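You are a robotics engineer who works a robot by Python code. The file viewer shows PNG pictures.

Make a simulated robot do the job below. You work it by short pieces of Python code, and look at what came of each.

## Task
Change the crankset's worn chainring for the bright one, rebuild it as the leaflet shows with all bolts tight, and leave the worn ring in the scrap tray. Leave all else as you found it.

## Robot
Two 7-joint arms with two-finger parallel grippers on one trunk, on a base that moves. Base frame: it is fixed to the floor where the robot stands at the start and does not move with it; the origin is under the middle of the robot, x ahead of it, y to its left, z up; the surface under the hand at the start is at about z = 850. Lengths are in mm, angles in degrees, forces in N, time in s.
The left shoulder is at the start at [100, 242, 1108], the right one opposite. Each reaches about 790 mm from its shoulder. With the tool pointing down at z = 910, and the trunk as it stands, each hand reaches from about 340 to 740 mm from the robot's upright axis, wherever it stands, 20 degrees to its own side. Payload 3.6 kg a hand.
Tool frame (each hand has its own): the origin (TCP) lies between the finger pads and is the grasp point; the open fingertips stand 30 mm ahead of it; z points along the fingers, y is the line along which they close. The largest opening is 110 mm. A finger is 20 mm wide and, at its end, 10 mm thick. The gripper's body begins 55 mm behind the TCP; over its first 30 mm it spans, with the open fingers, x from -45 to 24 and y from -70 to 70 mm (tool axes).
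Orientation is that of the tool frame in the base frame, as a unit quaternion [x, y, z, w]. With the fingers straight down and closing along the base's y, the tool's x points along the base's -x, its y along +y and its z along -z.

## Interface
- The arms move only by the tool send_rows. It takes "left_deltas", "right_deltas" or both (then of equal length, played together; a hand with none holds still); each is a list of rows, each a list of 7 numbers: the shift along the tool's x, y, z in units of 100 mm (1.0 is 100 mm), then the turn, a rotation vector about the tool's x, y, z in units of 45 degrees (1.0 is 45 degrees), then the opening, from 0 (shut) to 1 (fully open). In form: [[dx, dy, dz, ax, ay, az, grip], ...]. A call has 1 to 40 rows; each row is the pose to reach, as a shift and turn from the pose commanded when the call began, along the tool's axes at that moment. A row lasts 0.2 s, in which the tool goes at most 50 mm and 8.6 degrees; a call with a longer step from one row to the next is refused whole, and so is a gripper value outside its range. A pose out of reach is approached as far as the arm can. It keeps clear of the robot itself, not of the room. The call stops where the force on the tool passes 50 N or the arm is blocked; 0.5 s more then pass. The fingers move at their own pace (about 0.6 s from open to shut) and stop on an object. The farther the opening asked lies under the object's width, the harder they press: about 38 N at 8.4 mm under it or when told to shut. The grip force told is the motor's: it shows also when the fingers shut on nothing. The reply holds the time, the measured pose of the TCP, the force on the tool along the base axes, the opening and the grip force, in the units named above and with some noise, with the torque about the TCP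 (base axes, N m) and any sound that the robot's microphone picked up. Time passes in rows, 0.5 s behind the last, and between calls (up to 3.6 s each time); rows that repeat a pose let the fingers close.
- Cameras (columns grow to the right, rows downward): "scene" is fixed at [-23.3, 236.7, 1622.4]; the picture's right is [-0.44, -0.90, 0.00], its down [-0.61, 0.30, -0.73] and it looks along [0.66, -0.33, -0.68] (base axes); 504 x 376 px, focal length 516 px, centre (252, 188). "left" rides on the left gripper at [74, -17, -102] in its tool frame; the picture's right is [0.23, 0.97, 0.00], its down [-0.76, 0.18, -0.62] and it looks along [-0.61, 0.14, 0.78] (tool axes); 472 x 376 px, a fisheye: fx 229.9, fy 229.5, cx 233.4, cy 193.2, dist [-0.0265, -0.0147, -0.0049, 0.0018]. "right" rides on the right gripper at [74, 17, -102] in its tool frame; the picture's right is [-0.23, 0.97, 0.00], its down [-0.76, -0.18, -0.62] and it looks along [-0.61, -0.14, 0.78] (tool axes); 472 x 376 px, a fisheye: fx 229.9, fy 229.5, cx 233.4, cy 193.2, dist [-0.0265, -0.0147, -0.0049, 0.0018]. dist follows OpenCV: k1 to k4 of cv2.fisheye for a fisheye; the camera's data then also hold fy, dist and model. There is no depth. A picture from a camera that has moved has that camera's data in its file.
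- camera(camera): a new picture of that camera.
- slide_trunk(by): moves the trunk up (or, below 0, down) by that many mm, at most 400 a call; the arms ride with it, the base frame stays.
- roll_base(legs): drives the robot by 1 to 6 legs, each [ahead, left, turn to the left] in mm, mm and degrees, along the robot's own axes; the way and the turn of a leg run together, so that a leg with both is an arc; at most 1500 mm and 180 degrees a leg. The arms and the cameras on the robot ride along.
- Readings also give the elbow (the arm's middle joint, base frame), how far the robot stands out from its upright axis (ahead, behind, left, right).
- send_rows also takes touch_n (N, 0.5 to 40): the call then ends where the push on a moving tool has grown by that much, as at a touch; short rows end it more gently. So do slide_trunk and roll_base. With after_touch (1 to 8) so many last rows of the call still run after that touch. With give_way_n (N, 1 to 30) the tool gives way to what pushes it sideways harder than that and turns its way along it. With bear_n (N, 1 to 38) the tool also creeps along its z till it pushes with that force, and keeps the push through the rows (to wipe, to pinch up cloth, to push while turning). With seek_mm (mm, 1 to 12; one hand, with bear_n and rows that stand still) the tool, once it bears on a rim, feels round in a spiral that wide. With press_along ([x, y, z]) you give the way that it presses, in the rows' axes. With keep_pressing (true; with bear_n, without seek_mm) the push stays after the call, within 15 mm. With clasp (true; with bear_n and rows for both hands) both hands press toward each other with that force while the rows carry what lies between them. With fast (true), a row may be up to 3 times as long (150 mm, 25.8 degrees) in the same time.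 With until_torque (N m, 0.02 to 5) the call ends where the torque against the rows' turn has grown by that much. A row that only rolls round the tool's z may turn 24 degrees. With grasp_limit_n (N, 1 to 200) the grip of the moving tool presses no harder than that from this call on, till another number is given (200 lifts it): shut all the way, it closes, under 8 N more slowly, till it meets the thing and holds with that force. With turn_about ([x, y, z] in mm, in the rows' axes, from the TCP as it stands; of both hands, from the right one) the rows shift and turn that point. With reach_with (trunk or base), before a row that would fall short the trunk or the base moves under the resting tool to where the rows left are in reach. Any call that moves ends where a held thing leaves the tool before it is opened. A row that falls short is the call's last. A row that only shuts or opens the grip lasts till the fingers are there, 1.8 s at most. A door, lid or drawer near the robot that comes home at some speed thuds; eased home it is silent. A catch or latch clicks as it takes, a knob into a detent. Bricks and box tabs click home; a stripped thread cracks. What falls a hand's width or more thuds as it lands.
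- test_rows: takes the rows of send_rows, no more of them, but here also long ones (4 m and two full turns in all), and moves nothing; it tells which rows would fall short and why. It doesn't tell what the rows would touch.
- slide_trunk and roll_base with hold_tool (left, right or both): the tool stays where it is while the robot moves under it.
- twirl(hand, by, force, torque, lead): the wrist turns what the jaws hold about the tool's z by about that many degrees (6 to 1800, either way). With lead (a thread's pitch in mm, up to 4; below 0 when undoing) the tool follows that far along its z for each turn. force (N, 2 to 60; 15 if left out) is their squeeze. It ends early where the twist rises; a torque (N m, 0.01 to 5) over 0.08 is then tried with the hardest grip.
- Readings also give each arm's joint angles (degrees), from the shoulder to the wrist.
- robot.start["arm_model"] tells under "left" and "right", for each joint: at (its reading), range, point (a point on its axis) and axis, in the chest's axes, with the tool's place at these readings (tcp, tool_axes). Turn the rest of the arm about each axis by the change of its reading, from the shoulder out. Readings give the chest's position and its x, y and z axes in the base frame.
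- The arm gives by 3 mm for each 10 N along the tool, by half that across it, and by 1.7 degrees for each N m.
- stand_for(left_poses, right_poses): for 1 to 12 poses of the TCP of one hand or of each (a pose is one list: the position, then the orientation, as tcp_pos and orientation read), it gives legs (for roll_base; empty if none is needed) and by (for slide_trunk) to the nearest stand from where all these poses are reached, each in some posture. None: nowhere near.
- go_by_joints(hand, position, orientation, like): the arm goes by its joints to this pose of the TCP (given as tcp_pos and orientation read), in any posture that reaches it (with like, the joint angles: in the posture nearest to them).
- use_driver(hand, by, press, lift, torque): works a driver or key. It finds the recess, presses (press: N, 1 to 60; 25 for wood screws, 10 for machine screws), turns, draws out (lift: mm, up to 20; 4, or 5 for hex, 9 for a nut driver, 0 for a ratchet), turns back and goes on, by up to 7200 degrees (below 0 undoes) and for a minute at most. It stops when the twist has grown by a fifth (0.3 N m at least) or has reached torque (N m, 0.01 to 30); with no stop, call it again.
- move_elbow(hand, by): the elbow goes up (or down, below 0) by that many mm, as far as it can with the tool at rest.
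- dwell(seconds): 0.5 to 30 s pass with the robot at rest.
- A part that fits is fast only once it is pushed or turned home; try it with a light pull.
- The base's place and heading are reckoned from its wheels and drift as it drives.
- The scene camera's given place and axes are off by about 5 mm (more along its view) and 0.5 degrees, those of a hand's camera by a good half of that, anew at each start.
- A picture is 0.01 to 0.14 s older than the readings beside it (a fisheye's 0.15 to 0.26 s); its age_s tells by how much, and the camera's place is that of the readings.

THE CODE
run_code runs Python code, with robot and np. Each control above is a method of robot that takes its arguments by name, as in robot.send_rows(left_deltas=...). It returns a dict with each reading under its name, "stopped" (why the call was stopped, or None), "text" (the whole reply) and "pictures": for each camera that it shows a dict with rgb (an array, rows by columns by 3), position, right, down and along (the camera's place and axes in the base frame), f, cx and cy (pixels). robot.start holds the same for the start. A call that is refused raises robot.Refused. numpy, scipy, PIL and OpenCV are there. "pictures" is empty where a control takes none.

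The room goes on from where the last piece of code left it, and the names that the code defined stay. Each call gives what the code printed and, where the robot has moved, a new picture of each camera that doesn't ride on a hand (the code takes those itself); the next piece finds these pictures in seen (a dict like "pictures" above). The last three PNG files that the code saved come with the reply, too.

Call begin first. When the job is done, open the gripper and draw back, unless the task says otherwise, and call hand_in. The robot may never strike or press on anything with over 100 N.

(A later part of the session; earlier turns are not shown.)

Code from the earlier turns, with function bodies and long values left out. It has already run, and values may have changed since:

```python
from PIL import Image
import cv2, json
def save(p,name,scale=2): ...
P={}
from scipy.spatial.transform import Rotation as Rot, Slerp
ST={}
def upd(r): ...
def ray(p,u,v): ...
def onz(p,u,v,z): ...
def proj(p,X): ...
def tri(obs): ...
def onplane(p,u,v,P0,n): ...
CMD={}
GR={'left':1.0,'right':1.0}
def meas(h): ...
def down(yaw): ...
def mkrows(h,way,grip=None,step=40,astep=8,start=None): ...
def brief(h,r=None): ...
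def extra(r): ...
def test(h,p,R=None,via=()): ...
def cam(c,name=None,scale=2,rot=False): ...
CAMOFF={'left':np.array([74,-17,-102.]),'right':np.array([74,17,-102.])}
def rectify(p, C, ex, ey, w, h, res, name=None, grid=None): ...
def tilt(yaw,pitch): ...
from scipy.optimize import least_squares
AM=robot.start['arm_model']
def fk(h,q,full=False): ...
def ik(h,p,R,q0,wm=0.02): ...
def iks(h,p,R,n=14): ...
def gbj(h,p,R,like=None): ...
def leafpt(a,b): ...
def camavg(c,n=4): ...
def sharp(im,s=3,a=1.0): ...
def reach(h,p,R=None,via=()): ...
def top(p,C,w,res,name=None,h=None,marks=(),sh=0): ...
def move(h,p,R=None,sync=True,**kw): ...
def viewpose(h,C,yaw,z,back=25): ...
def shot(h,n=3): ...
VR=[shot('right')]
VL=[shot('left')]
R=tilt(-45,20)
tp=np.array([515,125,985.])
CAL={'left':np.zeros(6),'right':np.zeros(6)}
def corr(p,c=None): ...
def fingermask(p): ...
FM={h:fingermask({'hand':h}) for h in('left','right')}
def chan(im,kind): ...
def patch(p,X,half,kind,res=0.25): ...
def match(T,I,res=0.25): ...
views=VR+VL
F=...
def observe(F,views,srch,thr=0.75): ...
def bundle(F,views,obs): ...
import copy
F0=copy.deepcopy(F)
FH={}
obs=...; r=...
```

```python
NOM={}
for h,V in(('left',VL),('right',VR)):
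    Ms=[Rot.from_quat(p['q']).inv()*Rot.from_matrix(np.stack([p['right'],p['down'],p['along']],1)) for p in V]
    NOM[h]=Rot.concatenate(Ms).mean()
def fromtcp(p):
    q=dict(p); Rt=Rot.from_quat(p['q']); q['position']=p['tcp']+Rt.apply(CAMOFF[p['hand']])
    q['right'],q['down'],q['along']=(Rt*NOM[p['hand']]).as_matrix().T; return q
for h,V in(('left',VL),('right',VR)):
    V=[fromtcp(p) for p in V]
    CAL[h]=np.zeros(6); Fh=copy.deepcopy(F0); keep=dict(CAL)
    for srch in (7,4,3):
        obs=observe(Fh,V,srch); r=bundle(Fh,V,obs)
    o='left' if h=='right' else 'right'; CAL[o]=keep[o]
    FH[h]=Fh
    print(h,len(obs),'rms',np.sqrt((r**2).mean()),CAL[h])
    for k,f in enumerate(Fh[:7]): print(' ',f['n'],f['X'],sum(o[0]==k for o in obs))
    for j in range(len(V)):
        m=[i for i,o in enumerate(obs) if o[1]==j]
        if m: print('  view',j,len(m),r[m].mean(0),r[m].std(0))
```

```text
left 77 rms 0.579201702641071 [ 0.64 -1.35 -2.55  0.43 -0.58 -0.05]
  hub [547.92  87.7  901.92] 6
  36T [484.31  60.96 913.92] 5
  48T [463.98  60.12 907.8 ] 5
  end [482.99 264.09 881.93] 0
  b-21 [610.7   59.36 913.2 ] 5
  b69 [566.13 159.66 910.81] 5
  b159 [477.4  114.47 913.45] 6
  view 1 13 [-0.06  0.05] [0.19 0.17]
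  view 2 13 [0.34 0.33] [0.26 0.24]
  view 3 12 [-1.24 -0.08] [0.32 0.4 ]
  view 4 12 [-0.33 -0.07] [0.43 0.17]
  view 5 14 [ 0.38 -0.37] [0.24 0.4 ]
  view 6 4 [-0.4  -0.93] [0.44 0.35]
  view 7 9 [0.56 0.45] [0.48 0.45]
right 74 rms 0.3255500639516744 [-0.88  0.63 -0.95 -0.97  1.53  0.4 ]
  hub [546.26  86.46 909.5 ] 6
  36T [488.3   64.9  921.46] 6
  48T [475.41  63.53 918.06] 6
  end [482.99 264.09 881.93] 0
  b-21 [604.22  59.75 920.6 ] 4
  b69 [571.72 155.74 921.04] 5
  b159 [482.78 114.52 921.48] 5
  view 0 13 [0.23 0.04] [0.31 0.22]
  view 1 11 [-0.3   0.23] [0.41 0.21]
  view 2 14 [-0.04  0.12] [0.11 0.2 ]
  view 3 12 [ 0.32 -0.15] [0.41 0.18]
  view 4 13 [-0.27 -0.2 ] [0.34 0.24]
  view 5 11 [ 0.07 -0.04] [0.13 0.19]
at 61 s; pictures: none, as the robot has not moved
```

```python
move('left',[570,103,990],down(-20),hold=1)
CMD['left']=(np.array([570,103,990.]),down(-20))
EX=[]
pts=[(0,0,0),(3,0,0),(6,0,0),(12,0,0),(24,0,0),(0,0,0),(0,10,0),(0,25,0),(0,0,0),(0,0,15),(0,0,40),(0,0,0),(-20,-20,0),(0,0,0)]
for d in pts:
    t=np.array([570,103,990.])+d
    move('left',t,down(-20),sync=False,quiet=True)
    p=shot('left',2); p['cmd']=t; p['fk']=fk('left',ST['left_joint angles'])[0]; p['chest']=np.array(ST['chest position']); p['base']=ST['robot x, y, heading']; EX.append(p)
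    print(d,'tcp-cmd',p['tcp']-t,'cam-cmd',p['position']-t-down(-20).apply(CAMOFF['left']),'fk-cmd',p['fk']-t,p['chest'],p['base'],p['q'])
```

```text
left pos [570.2 103.3 989.5] z [-0.001, 0.006, -1.0] yaw -19.9 F [0.4, -0.1, -0.4] T [-0.01, 0.01, 0.03] gap 109.8 gf 0.1 stop: None
   | left joints allow a turn about the tool's z of: [280.0, -130.0]
(0, 0, 0) tcp-cmd [ 0.4  0.  -0.4] cam-cmd [0.55 0.07 1.3 ] fk-cmd [ 0.01 -0.28  0.46] [  81.1    0.2 1111.4] [-2.0, -2.8, 0.2] [0.17 0.98 0.   0.  ]
(3, 0, 0) tcp-cmd [ 0.2 -0.1 -0.6] cam-cmd [ 1.85 -0.83  0.5 ] fk-cmd [ 0.31 -0.1   0.02] [  81.1    0.2 1111.4] [-2.0, -2.8, 0.2] [0.17 0.98 0.   0.  ]
(6, 0, 0) tcp-cmd [ 0.6 -0.2 -1.7] cam-cmd [ 0.25  0.87 -1.2 ] fk-cmd [-0.01  0.83 -0.39] [  81.     0.2 1111.4] [-2.0, -2.8, 0.2] [ 0.17  0.98  0.   -0.  ]
(12, 0, 0) tcp-cmd [ 2.1  1.6 -1.6] cam-cmd [ 2.05 -0.53 -0.3 ] fk-cmd [ 0.57  0.54 -0.35] [  81.1    0.2 1111.4] [-2.0, -2.8, 0.2] [ 0.17  0.98  0.   -0.  ]
(24, 0, 0) tcp-cmd [ 1.5  0.2 -1.6] cam-cmd [ 1.15 -1.23 -1.  ] fk-cmd [ 0.41  0.03 -0.56] [  81.1    0.2 1111.4] [-2.0, -2.8, 0.2] [0.17 0.98 0.   0.  ]
(0, 0, 0) tcp-cmd [ 2.9 -0.2 -1.9] cam-cmd [ 0.95 -0.43 -1.6 ] fk-cmd [ 1.54  0.07 -1.67] [  81.2    0.2 1111.4] [-2.0, -2.8, 0.2] [ 0.17  0.98  0.   -0.  ]
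(0, 10, 0) tcp-cmd [ 2.3 -0.2 -2.5] cam-cmd [ 2.25 -0.63 -0.1 ] fk-cmd [ 2.15  0.17 -0.  ] [  81.1    0.2 1111.4] [-2.0, -2.8, 0.2] [ 0.17  0.98  0.   -0.  ]
(0, 25, 0) tcp-cmd [ 3.  -0.1 -0.1] cam-cmd [ 2.55 -0.73 -0.3 ] fk-cmd [0.95 0.22 0.31] [  81.1    0.1 1111.4] [-2.0, -2.8, 0.2] [ 0.17  0.98  0.   -0.  ]
(0, 0, 0) tcp-cmd [1.5 0.5 0.6] cam-cmd [ 0.55 -0.13  1.3 ] fk-cmd [-0.31  0.24  1.3 ] [  81.     0.4 1111.4] [-2.0, -2.8, 0.2] [ 0.17  0.98  0.   -0.  ]
(0, 0, 15) tcp-cmd [1.8 1.  0.5] cam-cmd [ 2.15 -0.53  1.2 ] fk-cmd [0.8  0.52 1.05] [  81.1    0.2 1111.4] [-2.0, -2.8, 0.2] [ 0.17  0.98  0.   -0.  ]
(0, 0, 40) tcp-cmd [ 1.6 -0.6  1.2] cam-cmd [ 2.15 -0.53  1.7 ] fk-cmd [ 1.56 -0.2   1.01] [  81.1    0.3 1111.4] [-2.0, -2.8, 0.2] [ 0.17  0.98  0.   -0.  ]
(0, 0, 0) tcp-cmd [ 2.1 -0.6  0.7] cam-cmd [ 1.85 -1.83  0.4 ] fk-cmd [ 1.54 -0.19  1.8 ] [  80.9    0.2 1111.4] [-2.0, -2.8, 0.2] [ 0.17  0.98  0.   -0.  ]
(-20, -20, 0) tcp-cmd [ 2.1 -1.4  0.4] cam-cmd [ 3.35 -1.63  1.2 ] fk-cmd [ 2.05 -1.28  1.26] [  81.     0.2 1111.4] [-2.0, -2.8, 0.2] [ 0.17  0.98  0.   -0.  ]
(0, 0, 0) tcp-cmd [ 2.5 -2.9 -0.6] cam-cmd [ 1.65 -1.73  0.6 ] fk-cmd [ 2.17 -1.21  0.14] [  81.     0.2 1111.4] [-2.0, -2.8, 0.2] [ 0.17  0.98  0.   -0.  ]
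at 79 s; pictures: scene
```

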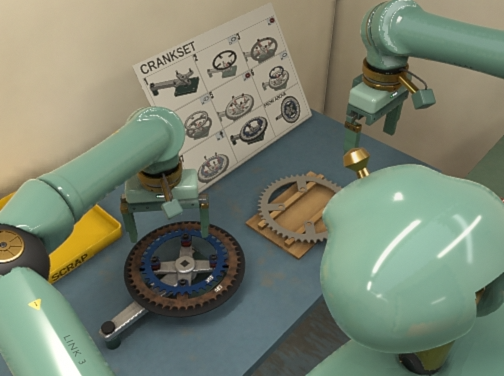

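```python
CAL={'left':np.zeros(6),'right':np.zeros(6)}
def fromcmd(p,t,R):
    q=dict(p); q['position']=np.array(t)+R.apply(CAMOFF[p['hand']]); q['right'],q['down'],q['along']=(R*NOM[p['hand']]).as_matrix().T; return q
Fx=[f for f in copy.deepcopy(F0) if f['n']!='end']
V=[fromcmd(p,p['cmd'],down(-20)) for p in EX]
for j,p in enumerate(V):
    ds=[];Xs=[]
    for f in Fx:
        T,ok=patch(V[0],f['X'],f['half'],f['kind']); I,ok2=patch(p,f['X'],f['half']+4,f['kind'])
        if ok.min()>0 and ok2[16:-16,16:-16].min()>0:
            d,s=match(T,I)
            if d is not None and s>0.8: ds.append(d[:2]); Xs.append(f['X'])
    ds=np.array(ds);Xs=np.array(Xs)
    # fit camera shift (3) + yaw
    rel=Xs-p['position']; A=[];b=[]
    for r_,d in zip(rel,ds):
        A.append([-1,0,-r_[0]/r_[2]*-1,r_[1]/100]); A.append([0,-1,-r_[1]/r_[2]*-1,-r_[0]/100]); b+=list(d)
    x=np.linalg.lstsq(np.array(A),np.array(b),rcond=None)[0]
    print(pts[j],len(ds),'img',x,'mean',-ds.mean(0),'| tcp',EX[j]['tcp']-EX[j]['cmd']-(EX[0]['tcp']-EX[0]['cmd']),'cam',EX[j]['position']-EX[j]['cmd']-(EX[0]['position']-EX[0]['cmd']),'fk',EX[j]['fk']-EX[j]['cmd']-(EX[0]['fk']-EX[0]['cmd']))
```

```text
(0, 0, 0) 13 img [ 0. -0. -0. -0.] mean [ 0. -0.] | tcp [0. 0. 0.] cam [0. 0. 0.] fk [0. 0. 0.]
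(3, 0, 0) 13 img [ 0.31  0.41 -0.23  0.  ] mean [0.26 0.44] | tcp [-0.2 -0.1 -0.2] cam [ 1.3 -0.9 -0.8] fk [ 0.3   0.18 -0.44]
(6, 0, 0) 12 img [-0.11  0.71 -0.67  0.03] mean [-0.23  0.8 ] | tcp [ 0.2 -0.2 -1.3] cam [-0.3  0.8 -2.5] fk [-0.02  1.11 -0.85]
(12, 0, 0) 11 img [ 0.42  0.78 -0.63  0.06] mean [0.3  0.87] | tcp [ 1.7  1.6 -1.2] cam [ 1.5 -0.6 -1.6] fk [ 0.56  0.83 -0.81]
(24, 0, 0) 9 img [-0.11  0.23 -0.8   0.07] mean [-0.26  0.35] | tcp [ 1.1  0.2 -1.2] cam [ 0.6 -1.3 -2.3] fk [ 0.4   0.31 -1.02]
(0, 0, 0) 13 img [ 1.3   0.58 -1.59  0.05] mean [0.98 0.77] | tcp [ 2.5 -0.2 -1.5] cam [ 0.4 -0.5 -2.9] fk [ 1.53  0.35 -2.12]
(0, 10, 0) 13 img [ 1.62 -0.05 -1.06  0.05] mean [1.41 0.14] | tcp [ 1.9 -0.2 -2.1] cam [ 1.7 -0.7 -1.4] fk [ 2.14  0.45 -0.46]
(0, 25, 0) 12 img [ 0.89  0.13 -0.49 -0.02] mean [0.79 0.23] | tcp [ 2.6 -0.1  0.3] cam [ 2.  -0.8 -1.6] fk [ 0.94  0.5  -0.14]
(0, 0, 0) 13 img [-0.28  0.12  0.57 -0.02] mean [-0.17  0.05] | tcp [1.1 0.5 1. ] cam [ 0.  -0.2  0. ] fk [-0.32  0.52  0.84]
(0, 0, 15) 13 img [0.61 0.68 0.52 0.05] mean [0.72 0.65] | tcp [1.4 1.  0.9] cam [ 1.6 -0.6 -0.1] fk [0.79 0.81 0.59]
(0, 0, 40) 13 img [ 1.27  0.26  0.07 -0.01] mean [1.28 0.25] | tcp [ 1.2 -0.6  1.6] cam [ 1.6 -0.6  0.4] fk [1.55 0.08 0.55]
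(0, 0, 0) 13 img [ 1.79 -0.03  0.41  0.04] mean [ 1.89 -0.06] | tcp [ 1.7 -0.6  1.1] cam [ 1.3 -1.9 -0.9] fk [1.53 0.09 1.34]
(-20, -20, 0) 11 img [ 2.35 -0.52  0.58 -0.1 ] mean [ 2.53 -0.56] | tcp [ 1.7 -1.4  0.8] cam [ 2.8 -1.7 -0.1] fk [ 2.04 -1.    0.81]
(0, 0, 0) 13 img [ 1.96 -1.31 -0.06  0.05] mean [ 1.96 -1.29] | tcp [ 2.1 -2.9 -0.2] cam [ 1.1 -1.8 -0.7] fk [ 2.16 -0.92 -0.32]
at 79 s; pictures: none, as the robot has not moved
```

```python
LOG={'left':[],'right':[]}
def upd(r):
    for k,v in r.items():
        if k not in('pictures','text','stopped'): ST[k]=v
    if 'left_joint angles' in r:
        for h in('left','right'):
            q=np.array(r[h+'_joint angles'])
            if not LOG[h] or np.abs(q-LOG[h][-1]['q']).max()>0.35:
                LOG[h].append(dict(q=q,c=np.array(r['chest position']),C=np.array(r['chest axes']),p=np.array(r[h+'_tcp_pos']),o=np.array(r[h+'_orientation']),f=np.array(r[h+'_wrist_force'])))
    return r
KP={'left':np.zeros(7+21+21+6),'right':np.zeros(7+21+21+6)}
def fkb(h,Q,c,C,kp=None):
    kp=KP[h] if kp is None else kp; m=AM[h]; n=len(Q)
    R=np.tile(np.eye(3),(n,1,1)); t=np.zeros((n,3))
    for i in range(7):
        a=np.array(m['axis'][i])+kp[28+3*i:31+3*i]*0.001; a=a/np.linalg.norm(a); pt=np.array(m['point'][i])+kp[7+3*i:10+3*i]*0.3
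        Ri=Rot.from_rotvec(a[None]*np.radians(Q[:,i]-m['at'][i]+kp[i]*0.1)[:,None]).as_matrix()
        t=t+np.einsum('nij,nj->ni',R,pt-Ri@pt); R=R@Ri
    Ct=np.transpose(C,(0,2,1))
    p=np.einsum('nij,nj->ni',Ct,R@(np.array(m['tcp'])+kp[49:52])+t)+c
    Rt=Ct@R@np.array(m['tool_axes']).T@Rot.from_rotvec(kp[52:55]*0.002).as_matrix()
    return p,Rot.from_matrix(Rt)
def fitkin(h):
    L=[l for l in LOG[h] if np.linalg.norm(l['f'])<4]
    Q=np.array([l['q'] for l in L]);c=np.array([l['c'] for l in L]);C=np.array([l['C'] for l in L]);p=np.array([l['p'] for l in L]);O=Rot.from_quat([l['o'] for l in L])
    def f(kp):
        pp,RR=fkb(h,Q,c,C,kp); return np.r_[((pp-p)/0.8).ravel(),(np.degrees((RR*O.inv()).as_rotvec())/0.15).ravel(),kp]
    r0=f(np.zeros(55)); s=least_squares(f,KP[h],loss='soft_l1',f_scale=2); KP[h]=s.x; n=len(L)
    print(h,n,'pos rms before',r0[:3*n].reshape(-1,3).std(0)*.8,'mean',r0[:3*n].reshape(-1,3).mean(0)*.8,'after',s.fun[:3*n].reshape(-1,3).std(0)*.8,'ang',s.fun[3*n:6*n].reshape(-1,3).std(0)*.15)
def fkp(h,q=None,c=None,C=None):
    p,R=fkb(h,np.array([ST[h+'_joint angles'] if q is None else q]),np.array([ST['chest position'] if c is None else c]),np.array([ST['chest axes'] if C is None else C])); return p[0],R[0]
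def meas(h):
    p,R=fkp(h); p2=np.array(ST[h+'_tcp_pos'],float); R2=Rot.from_quat(ST[h+'_orientation'])
    return p+0.25*(p2-p),R*Rot.from_rotvec((R.inv()*R2).as_rotvec()*0.25)
def setpose(p):
    h=p['hand']; pf,Rf=fkp(h,*p['kin']); Rc=p['rawR']*NOM[h].inv(); Rt=Rot.from_quat(p['q'])
    R=Rf*Rot.from_rotvec(0.17*(Rf.inv()*Rc).as_rotvec()+0.17*(Rf.inv()*Rt).as_rotvec())
    t=0.66*pf+0.17*p['tcp']+0.17*(p['rawp']-R.apply(CAMOFF[h]+np.array([0,0,-0.8])))
    p['T']=t; p['R']=R; p['position']=t+R.apply(CAMOFF[h]); p['right'],p['down'],p['along']=(R*NOM[h]).as_matrix().T; return p
def shot(h,n=3):
    r=upd(robot.dwell(seconds=0.5))
    p=camavg(h,n); p['tcp']=np.array(r[h+'_tcp_pos']); p['q']=np.array(r[h+'_orientation']); p['hand']=h
    p['kin']=(r[h+'_joint angles'],r['chest position'],r['chest axes']); p['rawp']=p['position']; p['rawR']=Rot.from_matrix(np.stack([p['right'],p['down'],p['along']],1))
    return setpose(p)
VL2=[]
for yw,bk,z in ((20,45,985),(-20,45,980),(-65,50,980),(-110,50,980),(-155,50,980),(-200,50,985),(-245,50,1000),(-200,0,1080),(-110,0,1080),(-20,0,1080)):
    tp,R=viewpose('left',[546,88],yw,z,bk)
    if reach('left',tp,R):
        move('left',tp,R,quiet=True); VL2.append(shot('left'))
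for tp,R in(([450,140,990.],tilt(-21,28)),([515,125,985.],tilt(-45,20)),([590,110,990.],tilt(-21,-18))):
    if reach('left',tp,R):
        move('left',tp,R,quiet=True); VL2.append(shot('left'))
fitkin('left')
```

```text
left 14 pos rms before [0.77 0.84 0.86] mean [-0.38  0.08  0.32] after [0.7  0.73 0.77] ang [0.06 0.08 0.06]
at 111 s; pictures: scene
```

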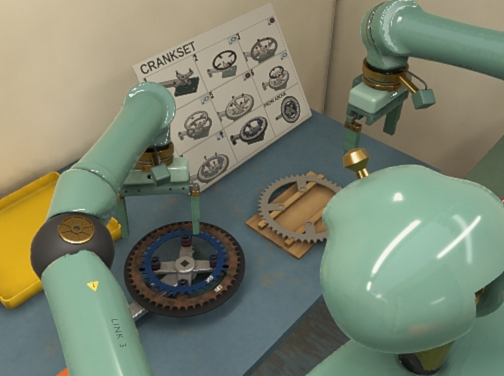

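```python
def calib(h,V,Finit):
    CAL[h]=np.zeros(6); Fh=copy.deepcopy(Finit); keep=dict(CAL)
    for srch in (7,4,3):
        obs=observe(Fh,V,srch); r=bundle(Fh,V,obs)
    o='left' if h=='right' else 'right'; CAL[o]=keep[o]
    print(h,len(obs),'rms',np.sqrt((r**2).mean()),CAL[h])
    for k,f in enumerate(Fh[:8]): print(' ',f['n'],f['X'],sum(o[0]==k for o in obs))
    for j in range(len(V)):
        m=[i for i,o in enumerate(obs) if o[1]==j]
        if m: print('  view',j,len(m),r[m].mean(0),r[m].std(0))
    return Fh
KP['left']*=0
VL2=[setpose(p) for p in VL2]
FL=calib('left',VL2,F0)
fitkin('left'); VL2=[setpose(p) for p in VL2]
FL=calib('left',VL2,F0)
```

```text
left 146 rms 0.4999212586236552 [-0.47 -1.08 -3.19 -0.07 -0.08 -0.  ]
  hub [548.2   89.49 904.95] 12
  36T [486.63  58.93 916.96] 9
  48T [468.39  63.13 909.39] 9
  end [483.17 258.16 896.49] 3
  b-21 [610.51  57.36 916.55] 9
  b69 [567.42 159.91 914.77] 9
  b159 [477.24 115.16 915.2 ] 10
  b249 [524.49  22.47 916.03] 10
  view 0 12 [-0.7   0.26] [0.29 0.25]
  view 1 11 [ 0.21 -0.08] [0.18 0.21]
  view 2 12 [ 0.27 -0.53] [0.18 0.19]
  view 3 10 [-0.15 -0.03] [0.15 0.19]
  view 4 13 [-0.2   0.07] [0.28 0.17]
  view 5 14 [ 1.17 -0.83] [0.27 0.38]
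  view 6 12 [-0.13  0.74] [0.22 0.34]
  view 7 12 [0.25 0.37] [0.23 0.24]
  view 8 11 [-0.25 -0.08] [0.24 0.09]
  view 9 10 [-0.1  -0.35] [0.12 0.17]
  view 10 5 [-0.38  0.01] [0.43 0.19]
  view 11 10 [-0.11  0.19] [0.55 0.27]
  view 12 14 [0.05 0.15] [0.23 0.18]
left 14 pos rms before [0.77 0.84 0.86] mean [-0.38  0.08  0.32] after [0.7  0.73 0.77] ang [0.06 0.08 0.06]
left 143 rms 0.4972354758675916 [-0.25 -1.33 -3.34 -0.15 -0.1  -0.02]
  hub [548.35  89.25 904.46] 12
  36T [485.99  58.86 916.46] 9
  48T [468.28  62.92 908.95] 9
  end [480.48 264.64 883.02] 1
  b-21 [611.01  57.25 915.98] 9
  b69 [567.78 159.88 914.49] 9
  b159 [477.15 115.15 914.76] 10
  b249 [523.89  22.27 915.61] 10
  view 0 11 [-0.71  0.13] [0.25 0.25]
  view 1 11 [ 0.17 -0.12] [0.18 0.19]
  view 2 12 [ 0.24 -0.46] [0.19 0.16]
  view 3 10 [-0.11  0.06] [0.17 0.2 ]
  view 4 12 [-0.15  0.08] [0.27 0.17]
  view 5 14 [ 1.07 -0.85] [0.26 0.33]
  view 6 12 [-0.26  0.79] [0.24 0.33]
  view 7 12 [0.23 0.34] [0.26 0.23]
  view 8 11 [-0.34 -0.08] [0.24 0.08]
  view 9 10 [-0.03 -0.42] [0.13 0.17]
  view 10 4 [-0.57  0.02] [0.52 0.17]
  view 11 10 [-0.21  0.27] [0.55 0.32]
  view 12 14 [0.13 0.21] [0.1  0.16]
at 111 s; pictures: none, as the robot has not moved
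```

```python
def stack(V,X,half,res=0.1,minel=0.6):
    acc=0;n=0
    for p in V:
        q=corr(p); d=q['position']-X; L=np.linalg.norm(d)
        if d[2]/L<minel or L>240: continue
        uv=proj(q,X); 
        if not(0<=uv[0]<472 and 0<=uv[1]<376) or FM[p['hand']][int(uv[1]),int(uv[0])]==0: continue
        im=rectify(q,X,[0,-1,0],[-1,0,0],2*half,2*half,res).astype(float); acc=acc+im; n+=1
    return np.clip(acc/max(n,1)*1.8,0,255).astype(np.uint8)
HC=np.array([548.3,89.3]); A0=-21.0-45+0
def boltxy(C,a0): return [np.array(C[:2])+52*np.array([np.cos(np.radians(a0+90*k)),np.sin(np.radians(a0+90*k))]) for k in range(4)]
B=boltxy(HC,-23.5); print(B)
rows=[]
for z in (918,921,924,927):
    ims=[]
    for b in B:
        im=np.ascontiguousarray(stack(VL2,np.r_[b,z],14)); cv2.drawMarker(im,(140,140),(0,255,0),cv2.MARKER_CROSS,9,1); ims.append(im)
    rows.append(np.hstack(ims))
Image.fromarray(np.vstack(rows)).save('a.png')
```

```text
[array([595.99,  68.57]), array([569.03, 136.99]), array([500.61, 110.03]), array([527.57,  41.61])]
at 111 s; pictures: a.png
```

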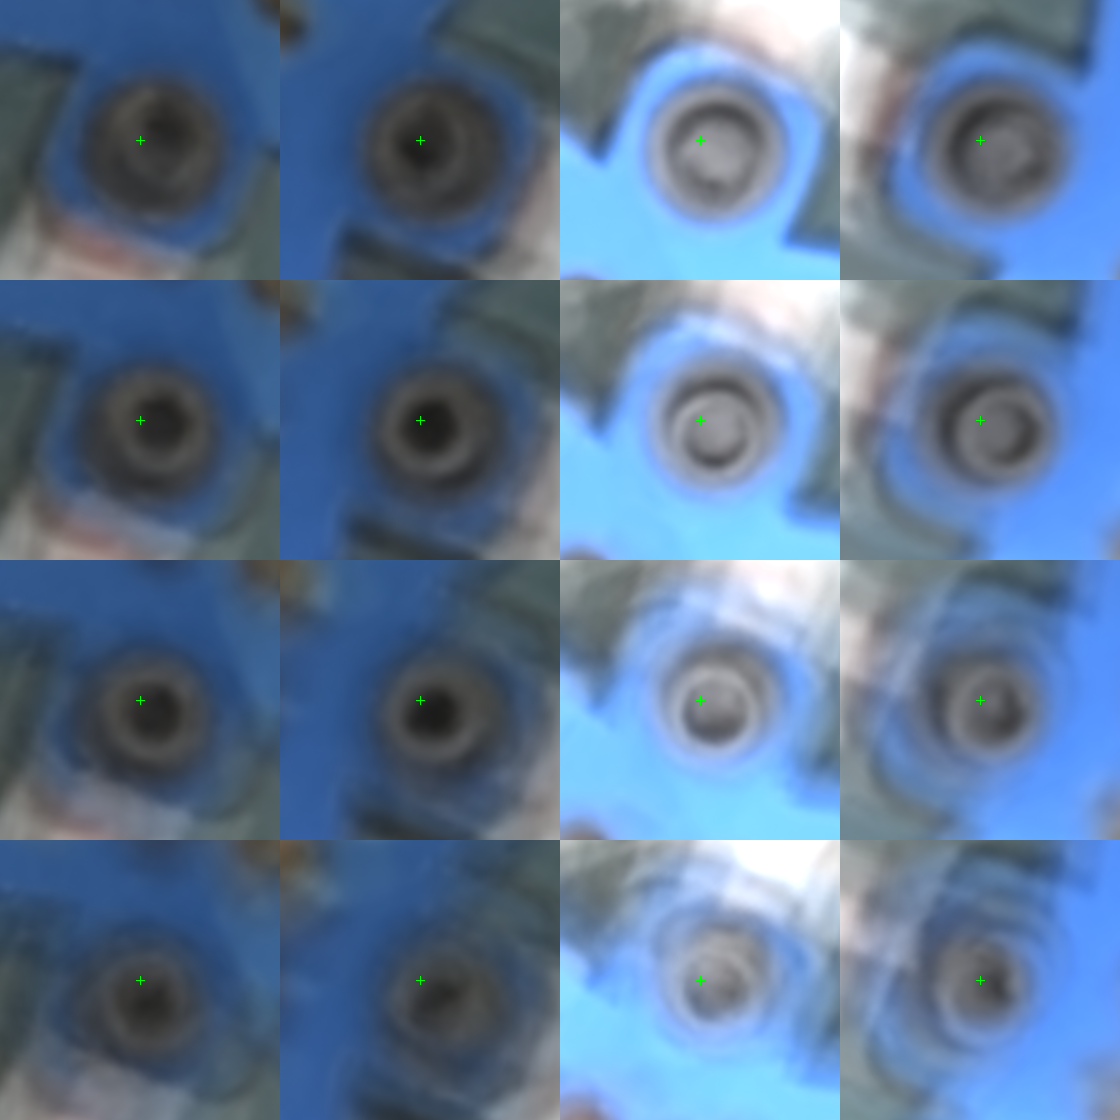

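```python
HC=np.array([547.35,87.75]); A0=-23.4; B=boltxy(HC,A0); print(B)
move('left',[500,230,1075],down(-20),quiet=True)
VK=[]
for tp,R in(([410,350,1075.],down(-20)),([390,310,1070.],down(-110)),([345,350,1075.],down(-190))):
    if reach('left',tp,R):
        move('left',tp,R); VK.append(shot('left')); save(VK[-1],'abc'[len(VK)-1]+'.png',2.5)
```

```text
[array([595.07,  67.1 ]), array([568.  , 135.47]), array([499.63, 108.4 ]), array([526.7 ,  40.03])]
left pos [ 411.86  350.39 1076.96] z [0.002, -0.003, -1.0] yaw -19.8 F [0.4, 0.1, -0.5] T [0.01, -0.04, 0.0] gap 109.8 gf 0.1 stop: None
   | left joints allow a turn about the tool's z of: [250.0, -110.0]
left pos [ 388.95  310.97 1069.5 ] z [-0.003, -0.001, -1.0] yaw -110.2 F [1.1, 0.8, 0.3] T [0.0, -0.03, 0.01] gap 109.8 gf 0.0 stop: None
   | left joints allow a turn about the tool's z of: [170.0, -190.0]
left pos [ 345.04  349.3  1075.79] z [0.005, 0.003, -1.0] yaw 169.9 F [-0.3, 0.4, -0.3] T [-0.04, 0.0, -0.02] gap 109.8 gf 0.2 stop: None
   | left joints allow a turn about the tool's z of: [0.0, 0.0]
at 120 s; pictures: scene, a.png, b.png, c.png
```

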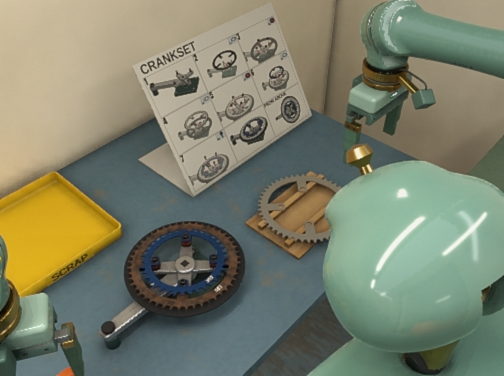

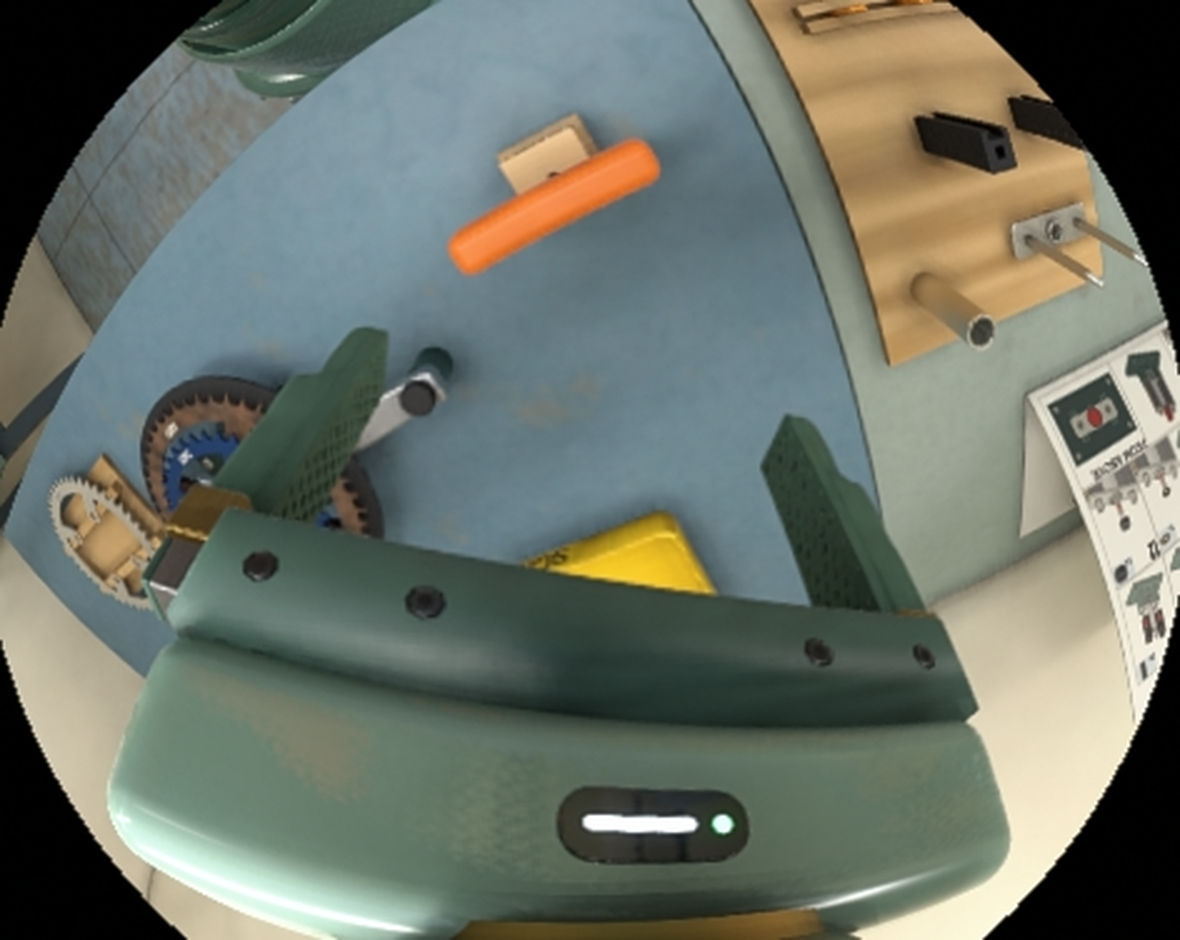

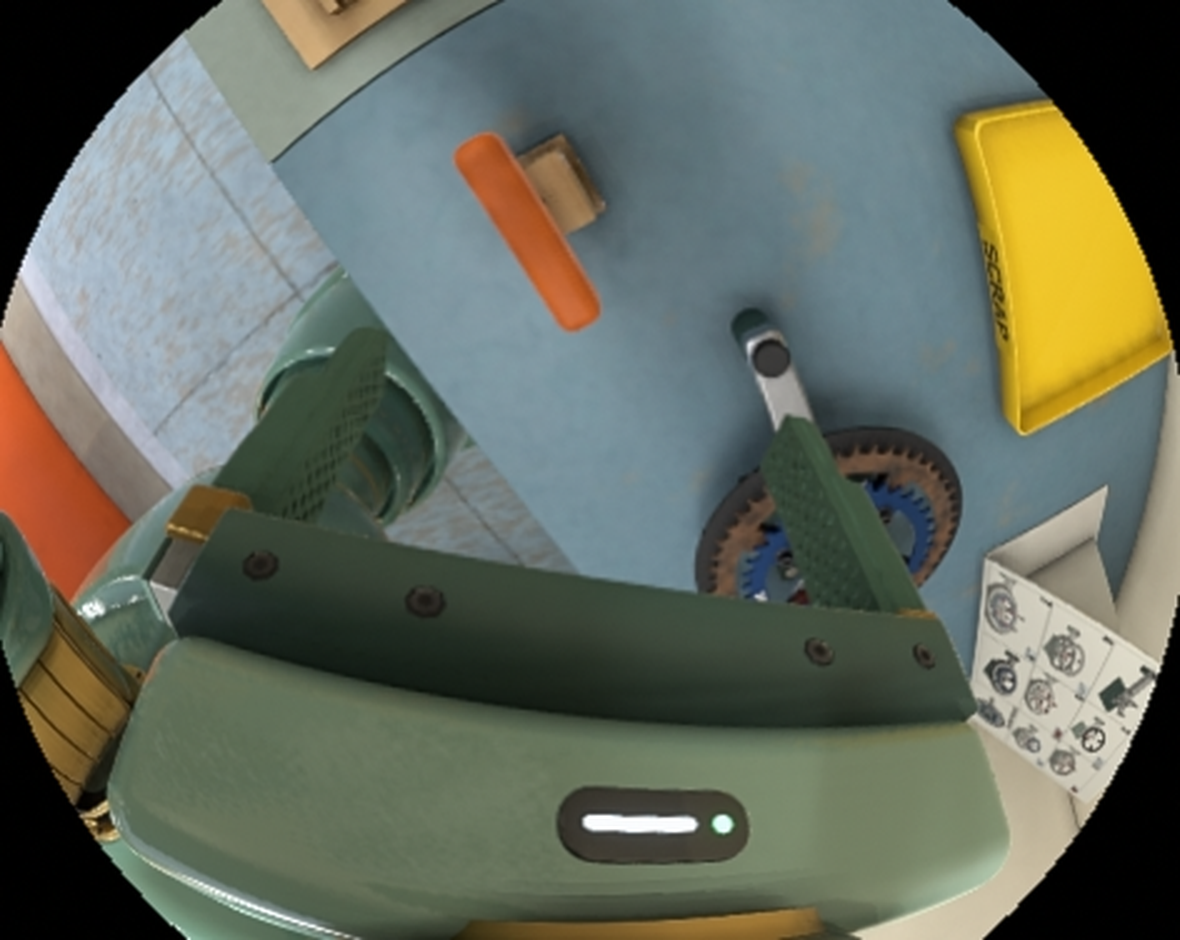

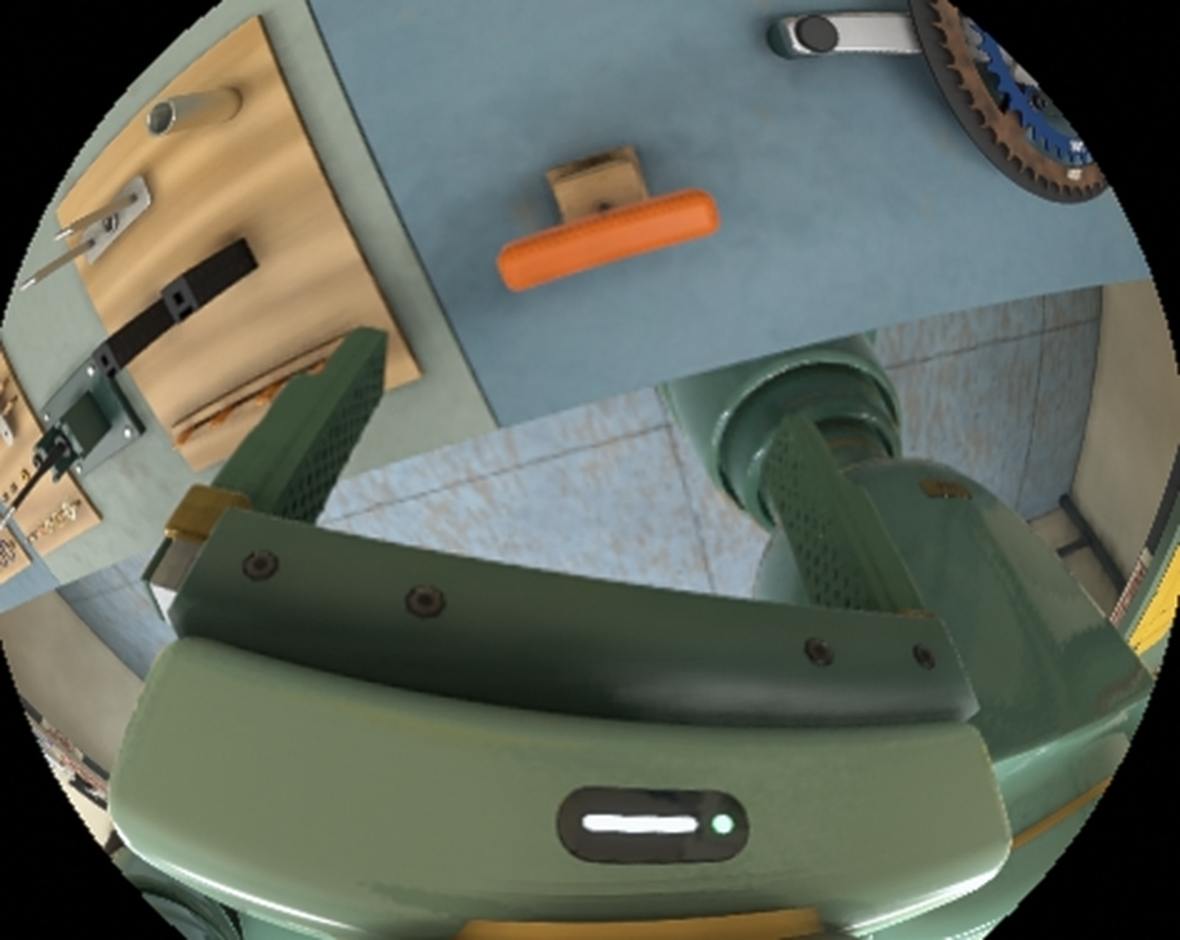

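```python
from scipy.spatial import ConvexHull
def rays(p,uv):
    uv=np.asarray(uv,float); x=(uv[:,0]-p['cx'])/p['f']; y=(uv[:,1]-p['cy'])/p['fy']; td=np.hypot(x,y); k=p['dist']; t=td.copy()
    for i in range(10):
        t-=(t*(1+k[0]*t**2+k[1]*t**4+k[2]*t**6+k[3]*t**8)-td)/(1+3*k[0]*t**2+5*k[1]*t**4+7*k[2]*t**6+9*k[3]*t**8)
    s=np.sin(t)/np.maximum(td,1e-9); d=(x*s)[:,None]*p['right']+(y*s)[:,None]*p['down']+np.cos(t)[:,None]*p['along']
    return d/np.linalg.norm(d,axis=1)[:,None]
def contour(p,score,thr,seed):
    S=4; s=cv2.resize(score.astype(np.float32),None,fx=S,fy=S,interpolation=cv2.INTER_CUBIC); m=(s>thr).astype(np.uint8)
    n,lab=cv2.connectedComponents(m); l=lab[int((seed[1]+.5)*S),int((seed[0]+.5)*S)]
    c=max(cv2.findContours((lab==l).astype(np.uint8),cv2.RETR_EXTERNAL,cv2.CHAIN_APPROX_NONE)[0],key=len)[:,0,:]
    return (c+.5)/S-.5
def orange(p):
    im=p['rgb'].astype(float); return (im[...,0]-1.5*im[...,1])
seeds=[(555,207),(528,232),(610,240)]
data=[]
for p,s in zip(VK,seeds):
    q=corr(p); c=contour(p,orange(p),8,np.array(s)/2.5)[::6]; data.append((q['position'],rays(q,c)))
print(tri([(corr(p),s[0]/2.5,s[1]/2.5) for p,s in zip(VK,seeds)]))
def sdbox(P,hs,r):
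    d=np.abs(P)-(hs-r); return np.linalg.norm(np.maximum(d,0),axis=-1)+np.minimum(d.max(-1),0)-r
def resK(x):
    R=Rot.from_euler('z',x[3],degrees=True); out=[]
    for o,D in data:
        t0=D@(x[:3]-o); T=t0[:,None]+np.linspace(-30,30,241)[None]
        Pn=o+D[:,None,:]*T[...,None]; Pl=R.inv().apply((Pn-x[:3]).reshape(-1,3)).reshape(Pn.shape)
        out.append(sdbox(Pl,x[4:7],x[7]).min(1))
    return np.r_[np.concatenate(out),(x[6]-9)*0.3]
X0=tri([(corr(p),s[0]/2.5,s[1]/2.5) for p,s in zip(VK,seeds)])[0]
s=least_squares(resK,np.r_[X0,20,8,40,9,4],loss='soft_l1'); print(s.x,np.sqrt((s.fun**2).mean())); KEY=s.x
print('hole',tri([(corr(VK[0]),555/2.5,177/2.5),(corr(VK[2]),604/2.5,208/2.5),(corr(dict(P['left'],hand='left')),594/2,268/2)]))
```

```text
(array([372.54, 343.16, 970.51]), [array([-1.4,  0.1]), array([-0.5,  0.7]), array([-1.9, -0.8])])
[372.21 342.44 963.56  21.6    8.58  42.16   8.89   6.52] 0.3933005022421675
hole (array([370.85, 340.81, 896.19]), [array([-0.3,  0.1]), array([ 0.4, -0.5]), array([ 0.7, -0.3])])
at 120 s; pictures: none, as the robot has not moved
```

```python
def goto(h,p,R,tol=0.5,n=3,quiet=False,**kw):
    p=np.array(p,float)
    r=move(h,p,R,quiet=True,**kw)
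    if r['stopped']: brief(h,r); extra(r); return r
    for i in range(n):
        pm,Rm=meas(h)
        if np.linalg.norm(pm-p)<tol and np.degrees((Rm.inv()*R).magnitude())<0.2: break
        if np.linalg.norm(pm-p)>8: print('FAR OFF'); extra(r); break
        r=move(h,p,R,quiet=True)
    if not quiet: brief(h,r)
    return r
def grip(h,g,n=1,**kw):
    r=upd(robot.send_rows(**{h+'_deltas':[[0,0,0,0,0,0,float(g)]]*n},**kw)); GR[h]=g; brief(h,r); extra(r); return r
RK=down(21.6-90)
move('left',[372,342,1060],RK,grip=0.4,quiet=True)
goto('left',[372.0,342.2,1015],RK)
p=shot('left'); save(p,'a.png',2.5); K1=p
q=corr(p); c=contour(p,orange(p),8,proj(q,KEY[:3]))[::6]; print(proj(q,KEY[:3])*2.5)
```

```text
left pos [ 371.78  342.42 1014.84] z [0.002, -0.001, -1.0] yaw -68.3 F [0.5, -0.2, 0.4] T [0.02, -0.01, 0.01] gap 43.9 gf 0.1 stop: None
[586.07 367.17]
at 126 s; pictures: scene, a.png
```

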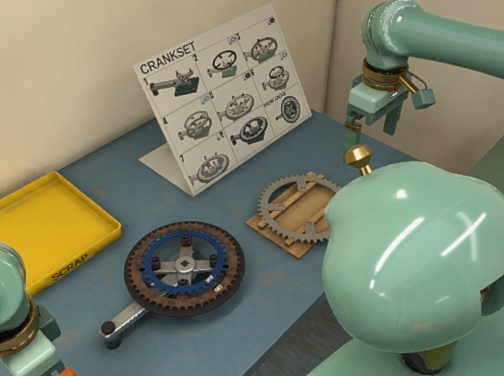

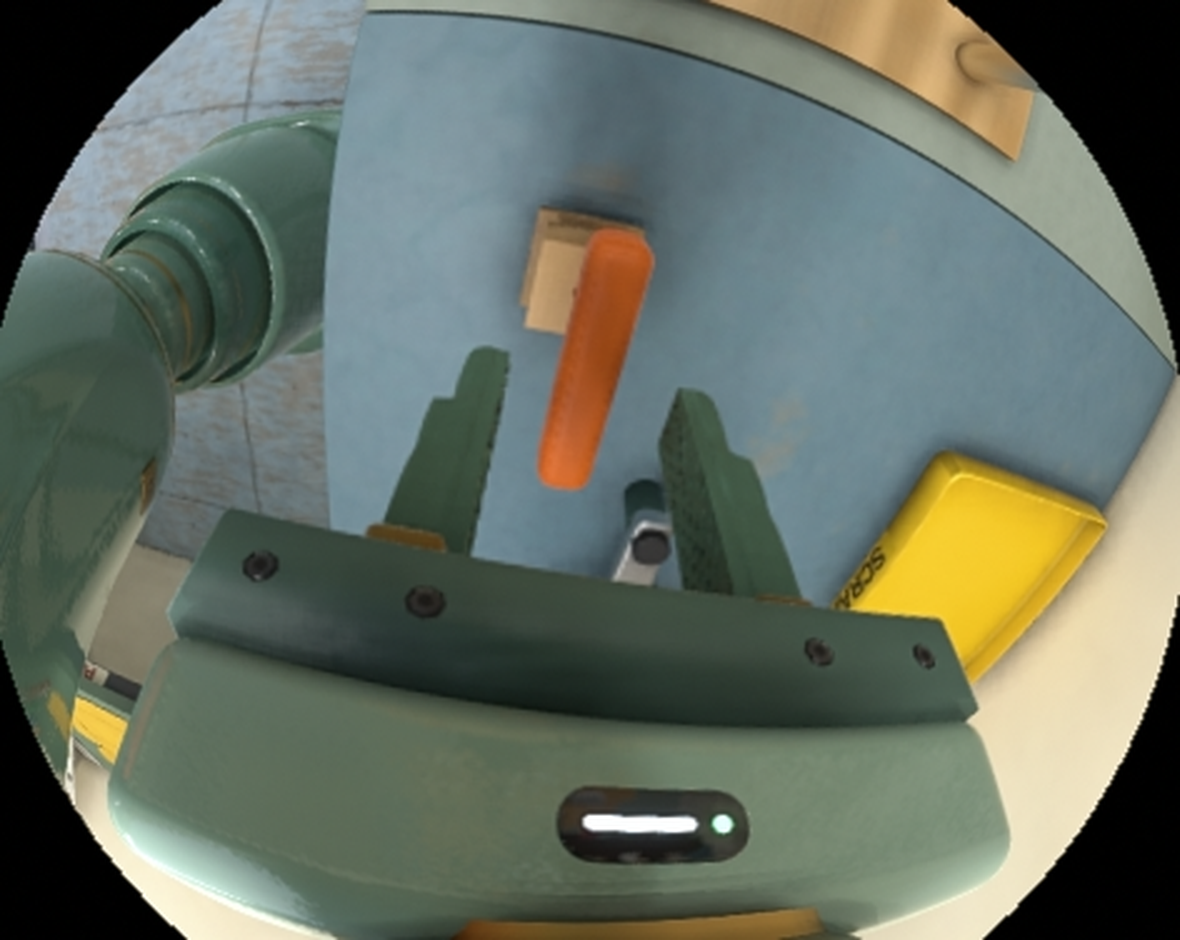

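```python
data.append((q['position'],rays(q,c)))
s=least_squares(resK,KEY,loss='soft_l1'); print(s.x,np.sqrt((s.fun**2).mean())); KEY=s.x
KG=np.array([371.7,341.7,965.])
goto('left',KG,RK,step=20)
p=shot('left'); save(p,'a.png',2.5); K2=p
grip('left',0.2); grip('left',0,grasp_limit_n=5); 
grip('left',0,2,grasp_limit_n=200)
p=shot('left'); save(p,'b.png',2.5); K3=p; KGRASP=meas('left')
```

```text
[372.24 342.8  963.58  21.66   8.24  41.95  10.16   5.89] 0.43327886177402036
left pos [371.56 341.03 965.45] z [-0.0, -0.0, -1.0] yaw -68.4 F [-1.2, 0.0, 0.2] T [0.0, 0.0, -0.02] gap 43.9 gf 0.0 stop: None
left pos [372.57 340.51 965.96] z [0.0, 0.001, -1.0] yaw -68.4 F [-0.8, 0.2, 0.0] T [0.03, 0.01, 0.0] gap 22.0 gf 0.0 stop: None
   | left joints allow a turn about the tool's z of: [190.0, -160.0]
left pos [371.77 340.99 966.32] z [-0.001, 0.002, -1.0] yaw -68.4 F [0.9, 0.6, 0.1] T [-0.02, 0.01, -0.01] gap 17.9 gf 4.5 stop: None
   | left joints allow a turn about the tool's z of: [190.0, -160.0]
left pos [371.94 340.68 964.87] z [-0.005, 0.001, -1.0] yaw -68.5 F [-0.6, -0.5, 0.3] T [-0.05, 0.04, -0.04] gap 17.2 gf 38.3 stop: None
   | left joints allow a turn about the tool's z of: [190.0, -160.0]
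at 132 s; pictures: scene, a.png, b.png
```

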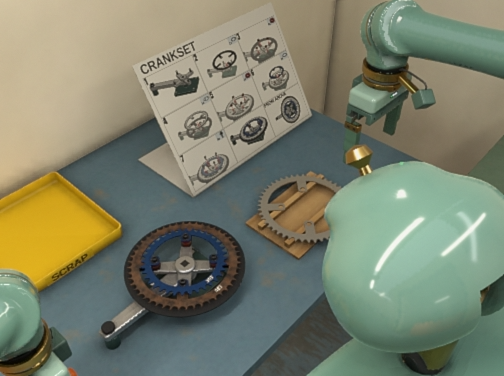

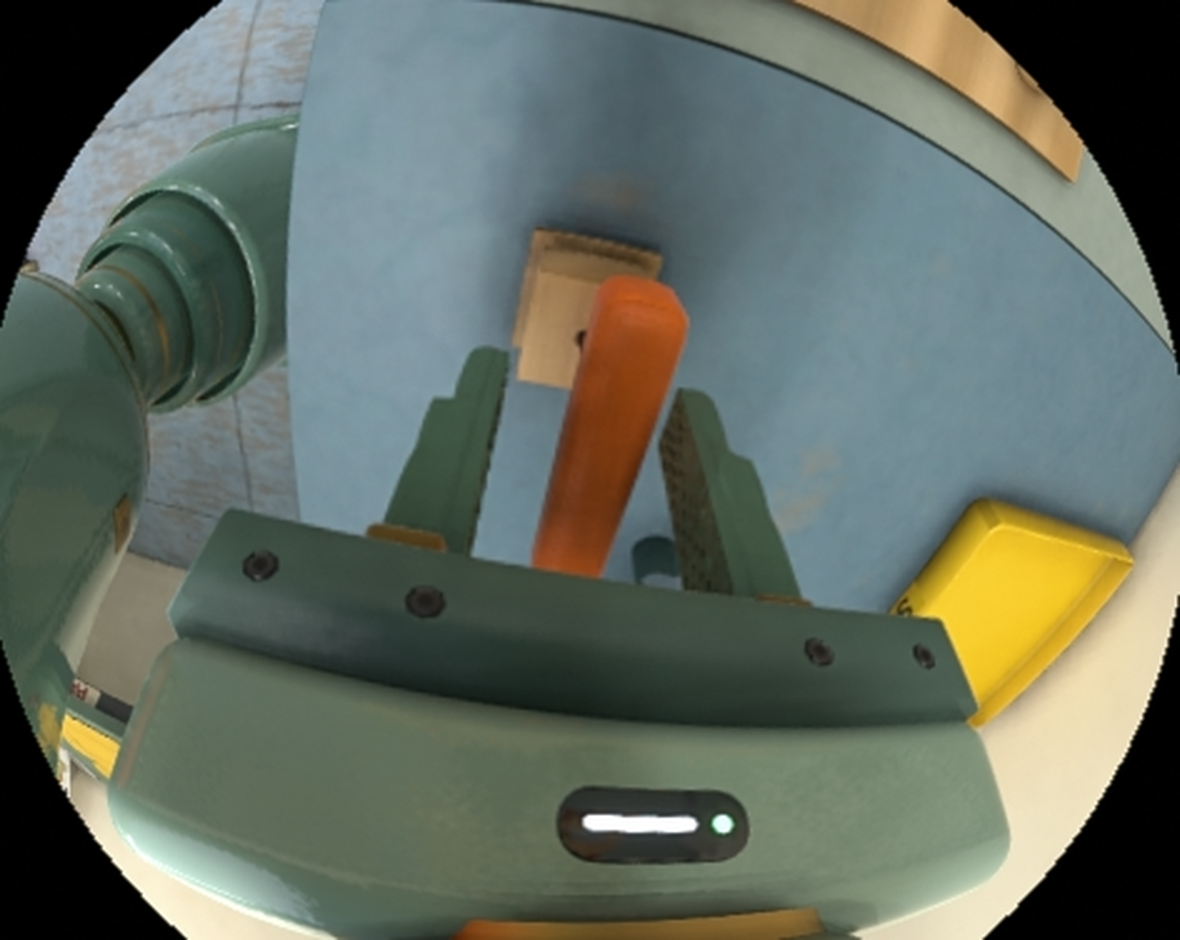

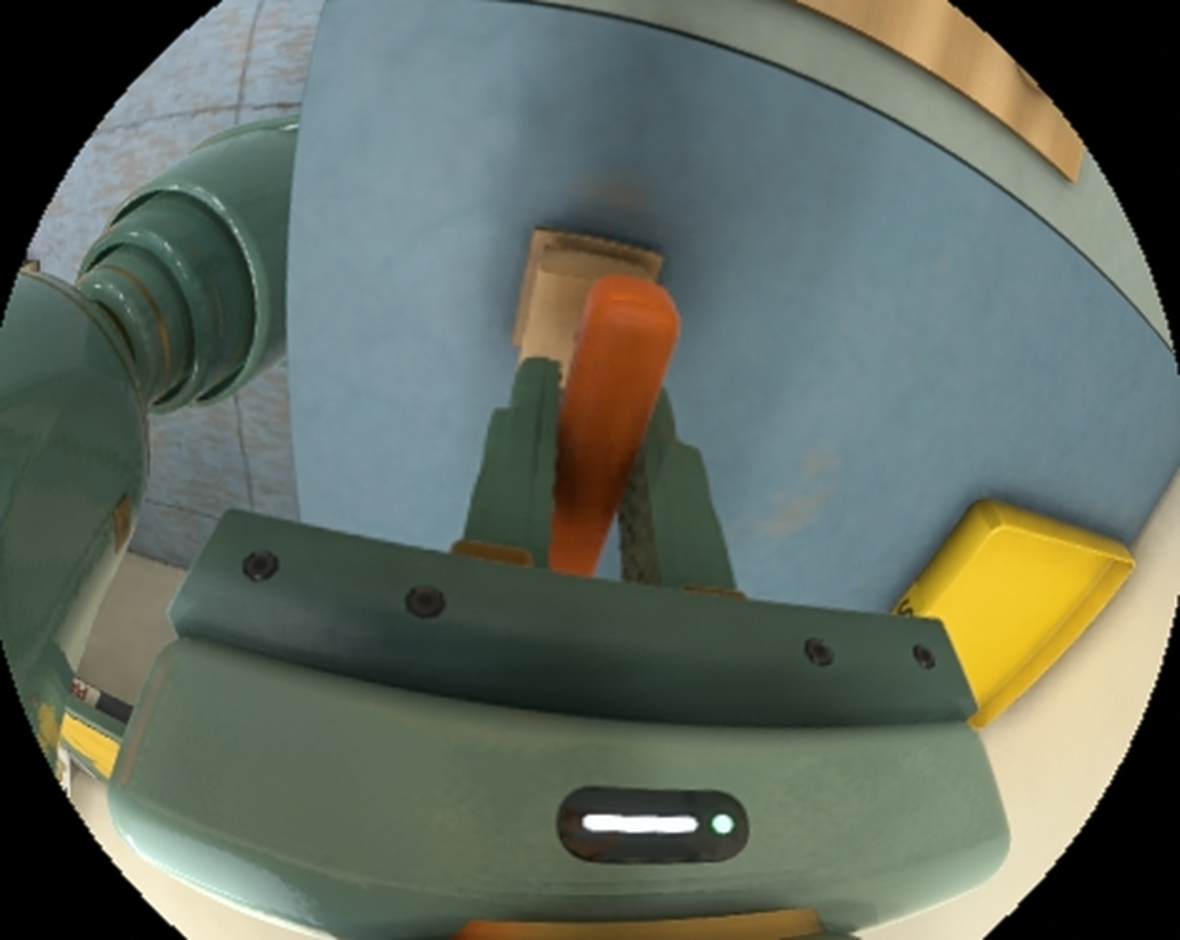

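```python
def rel(h,d,grip=None,step=40,**kw):
    # shift along base axes from the commanded pose, no turn
    R=meas(h)[1]; d=np.array(d,float); n=int(max(1,np.ceil(np.linalg.norm(d)/step))); g=GR[h] if grip is None else grip
    hold=kw.pop('hold',0); quiet=kw.pop('quiet',False)
    rows=[[float(x) for x in R.inv().apply(d*i/n)/100]+[0,0,0,float(g)] for i in range(1,n+1)]; rows+=[rows[-1]]*hold
    r=upd(robot.send_rows(**{h+'_deltas':rows},**kw)); GR[h]=g; CMD[h]=(meas(h)[0],CMD[h][1])
    if not quiet or r['stopped']: brief(h,r); extra(r)
    return r
rel('left',[0,0,20],step=5)
rel('left',[0,0,90],step=15)
p=shot('left'); K4=p; save(p,'a.png',2.5)
print('hole',onz(corr(p),*proj(corr(p),[370.9,340.8,896]),896))
goto('left',[B[2][0],B[2][1],1065],down(-68.4))
print(ST['left_joint angles'])
for yw,pt,tp in[(90,30,[505,-45,1010]),(70,30,[470,-40,1010]),(110,30,[550,-40,1010])]:
    print(yw); reach('right',tp,tilt(yw,pt))
```

```text
left pos [372.64 340.83 984.81] z [-0.008, -0.0, -1.0] yaw -68.4 F [-2.1, -0.2, -1.0] T [-0.07, 0.15, 0.03] gap 17.1 gf 38.1 stop: None
   | left joints allow a turn about the tool's z of: [190.0, -160.0]
left pos [ 371.07  339.87 1076.5 ] z [-0.003, 0.001, -1.0] yaw -68.4 F [-0.9, 0.6, -0.2] T [0.0, 0.02, -0.03] gap 17.1 gf 37.9 stop: None
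   | left joints allow a turn about the tool's z of: [200.0, -150.0]
hole [370.9 340.8 896. ]
left pos [ 499.22  108.01 1065.44] z [0.004, 0.0, -1.0] yaw -68.4 F [0.0, -0.7, -0.2] T [-0.01, 0.0, -0.04] gap 17.1 gf 37.8 stop: None
[132.9, 26.9, -104.8, 95.9, 150.0, -105.8, 29.9]
90
70
110
at 139 s; pictures: scene, a.png
```

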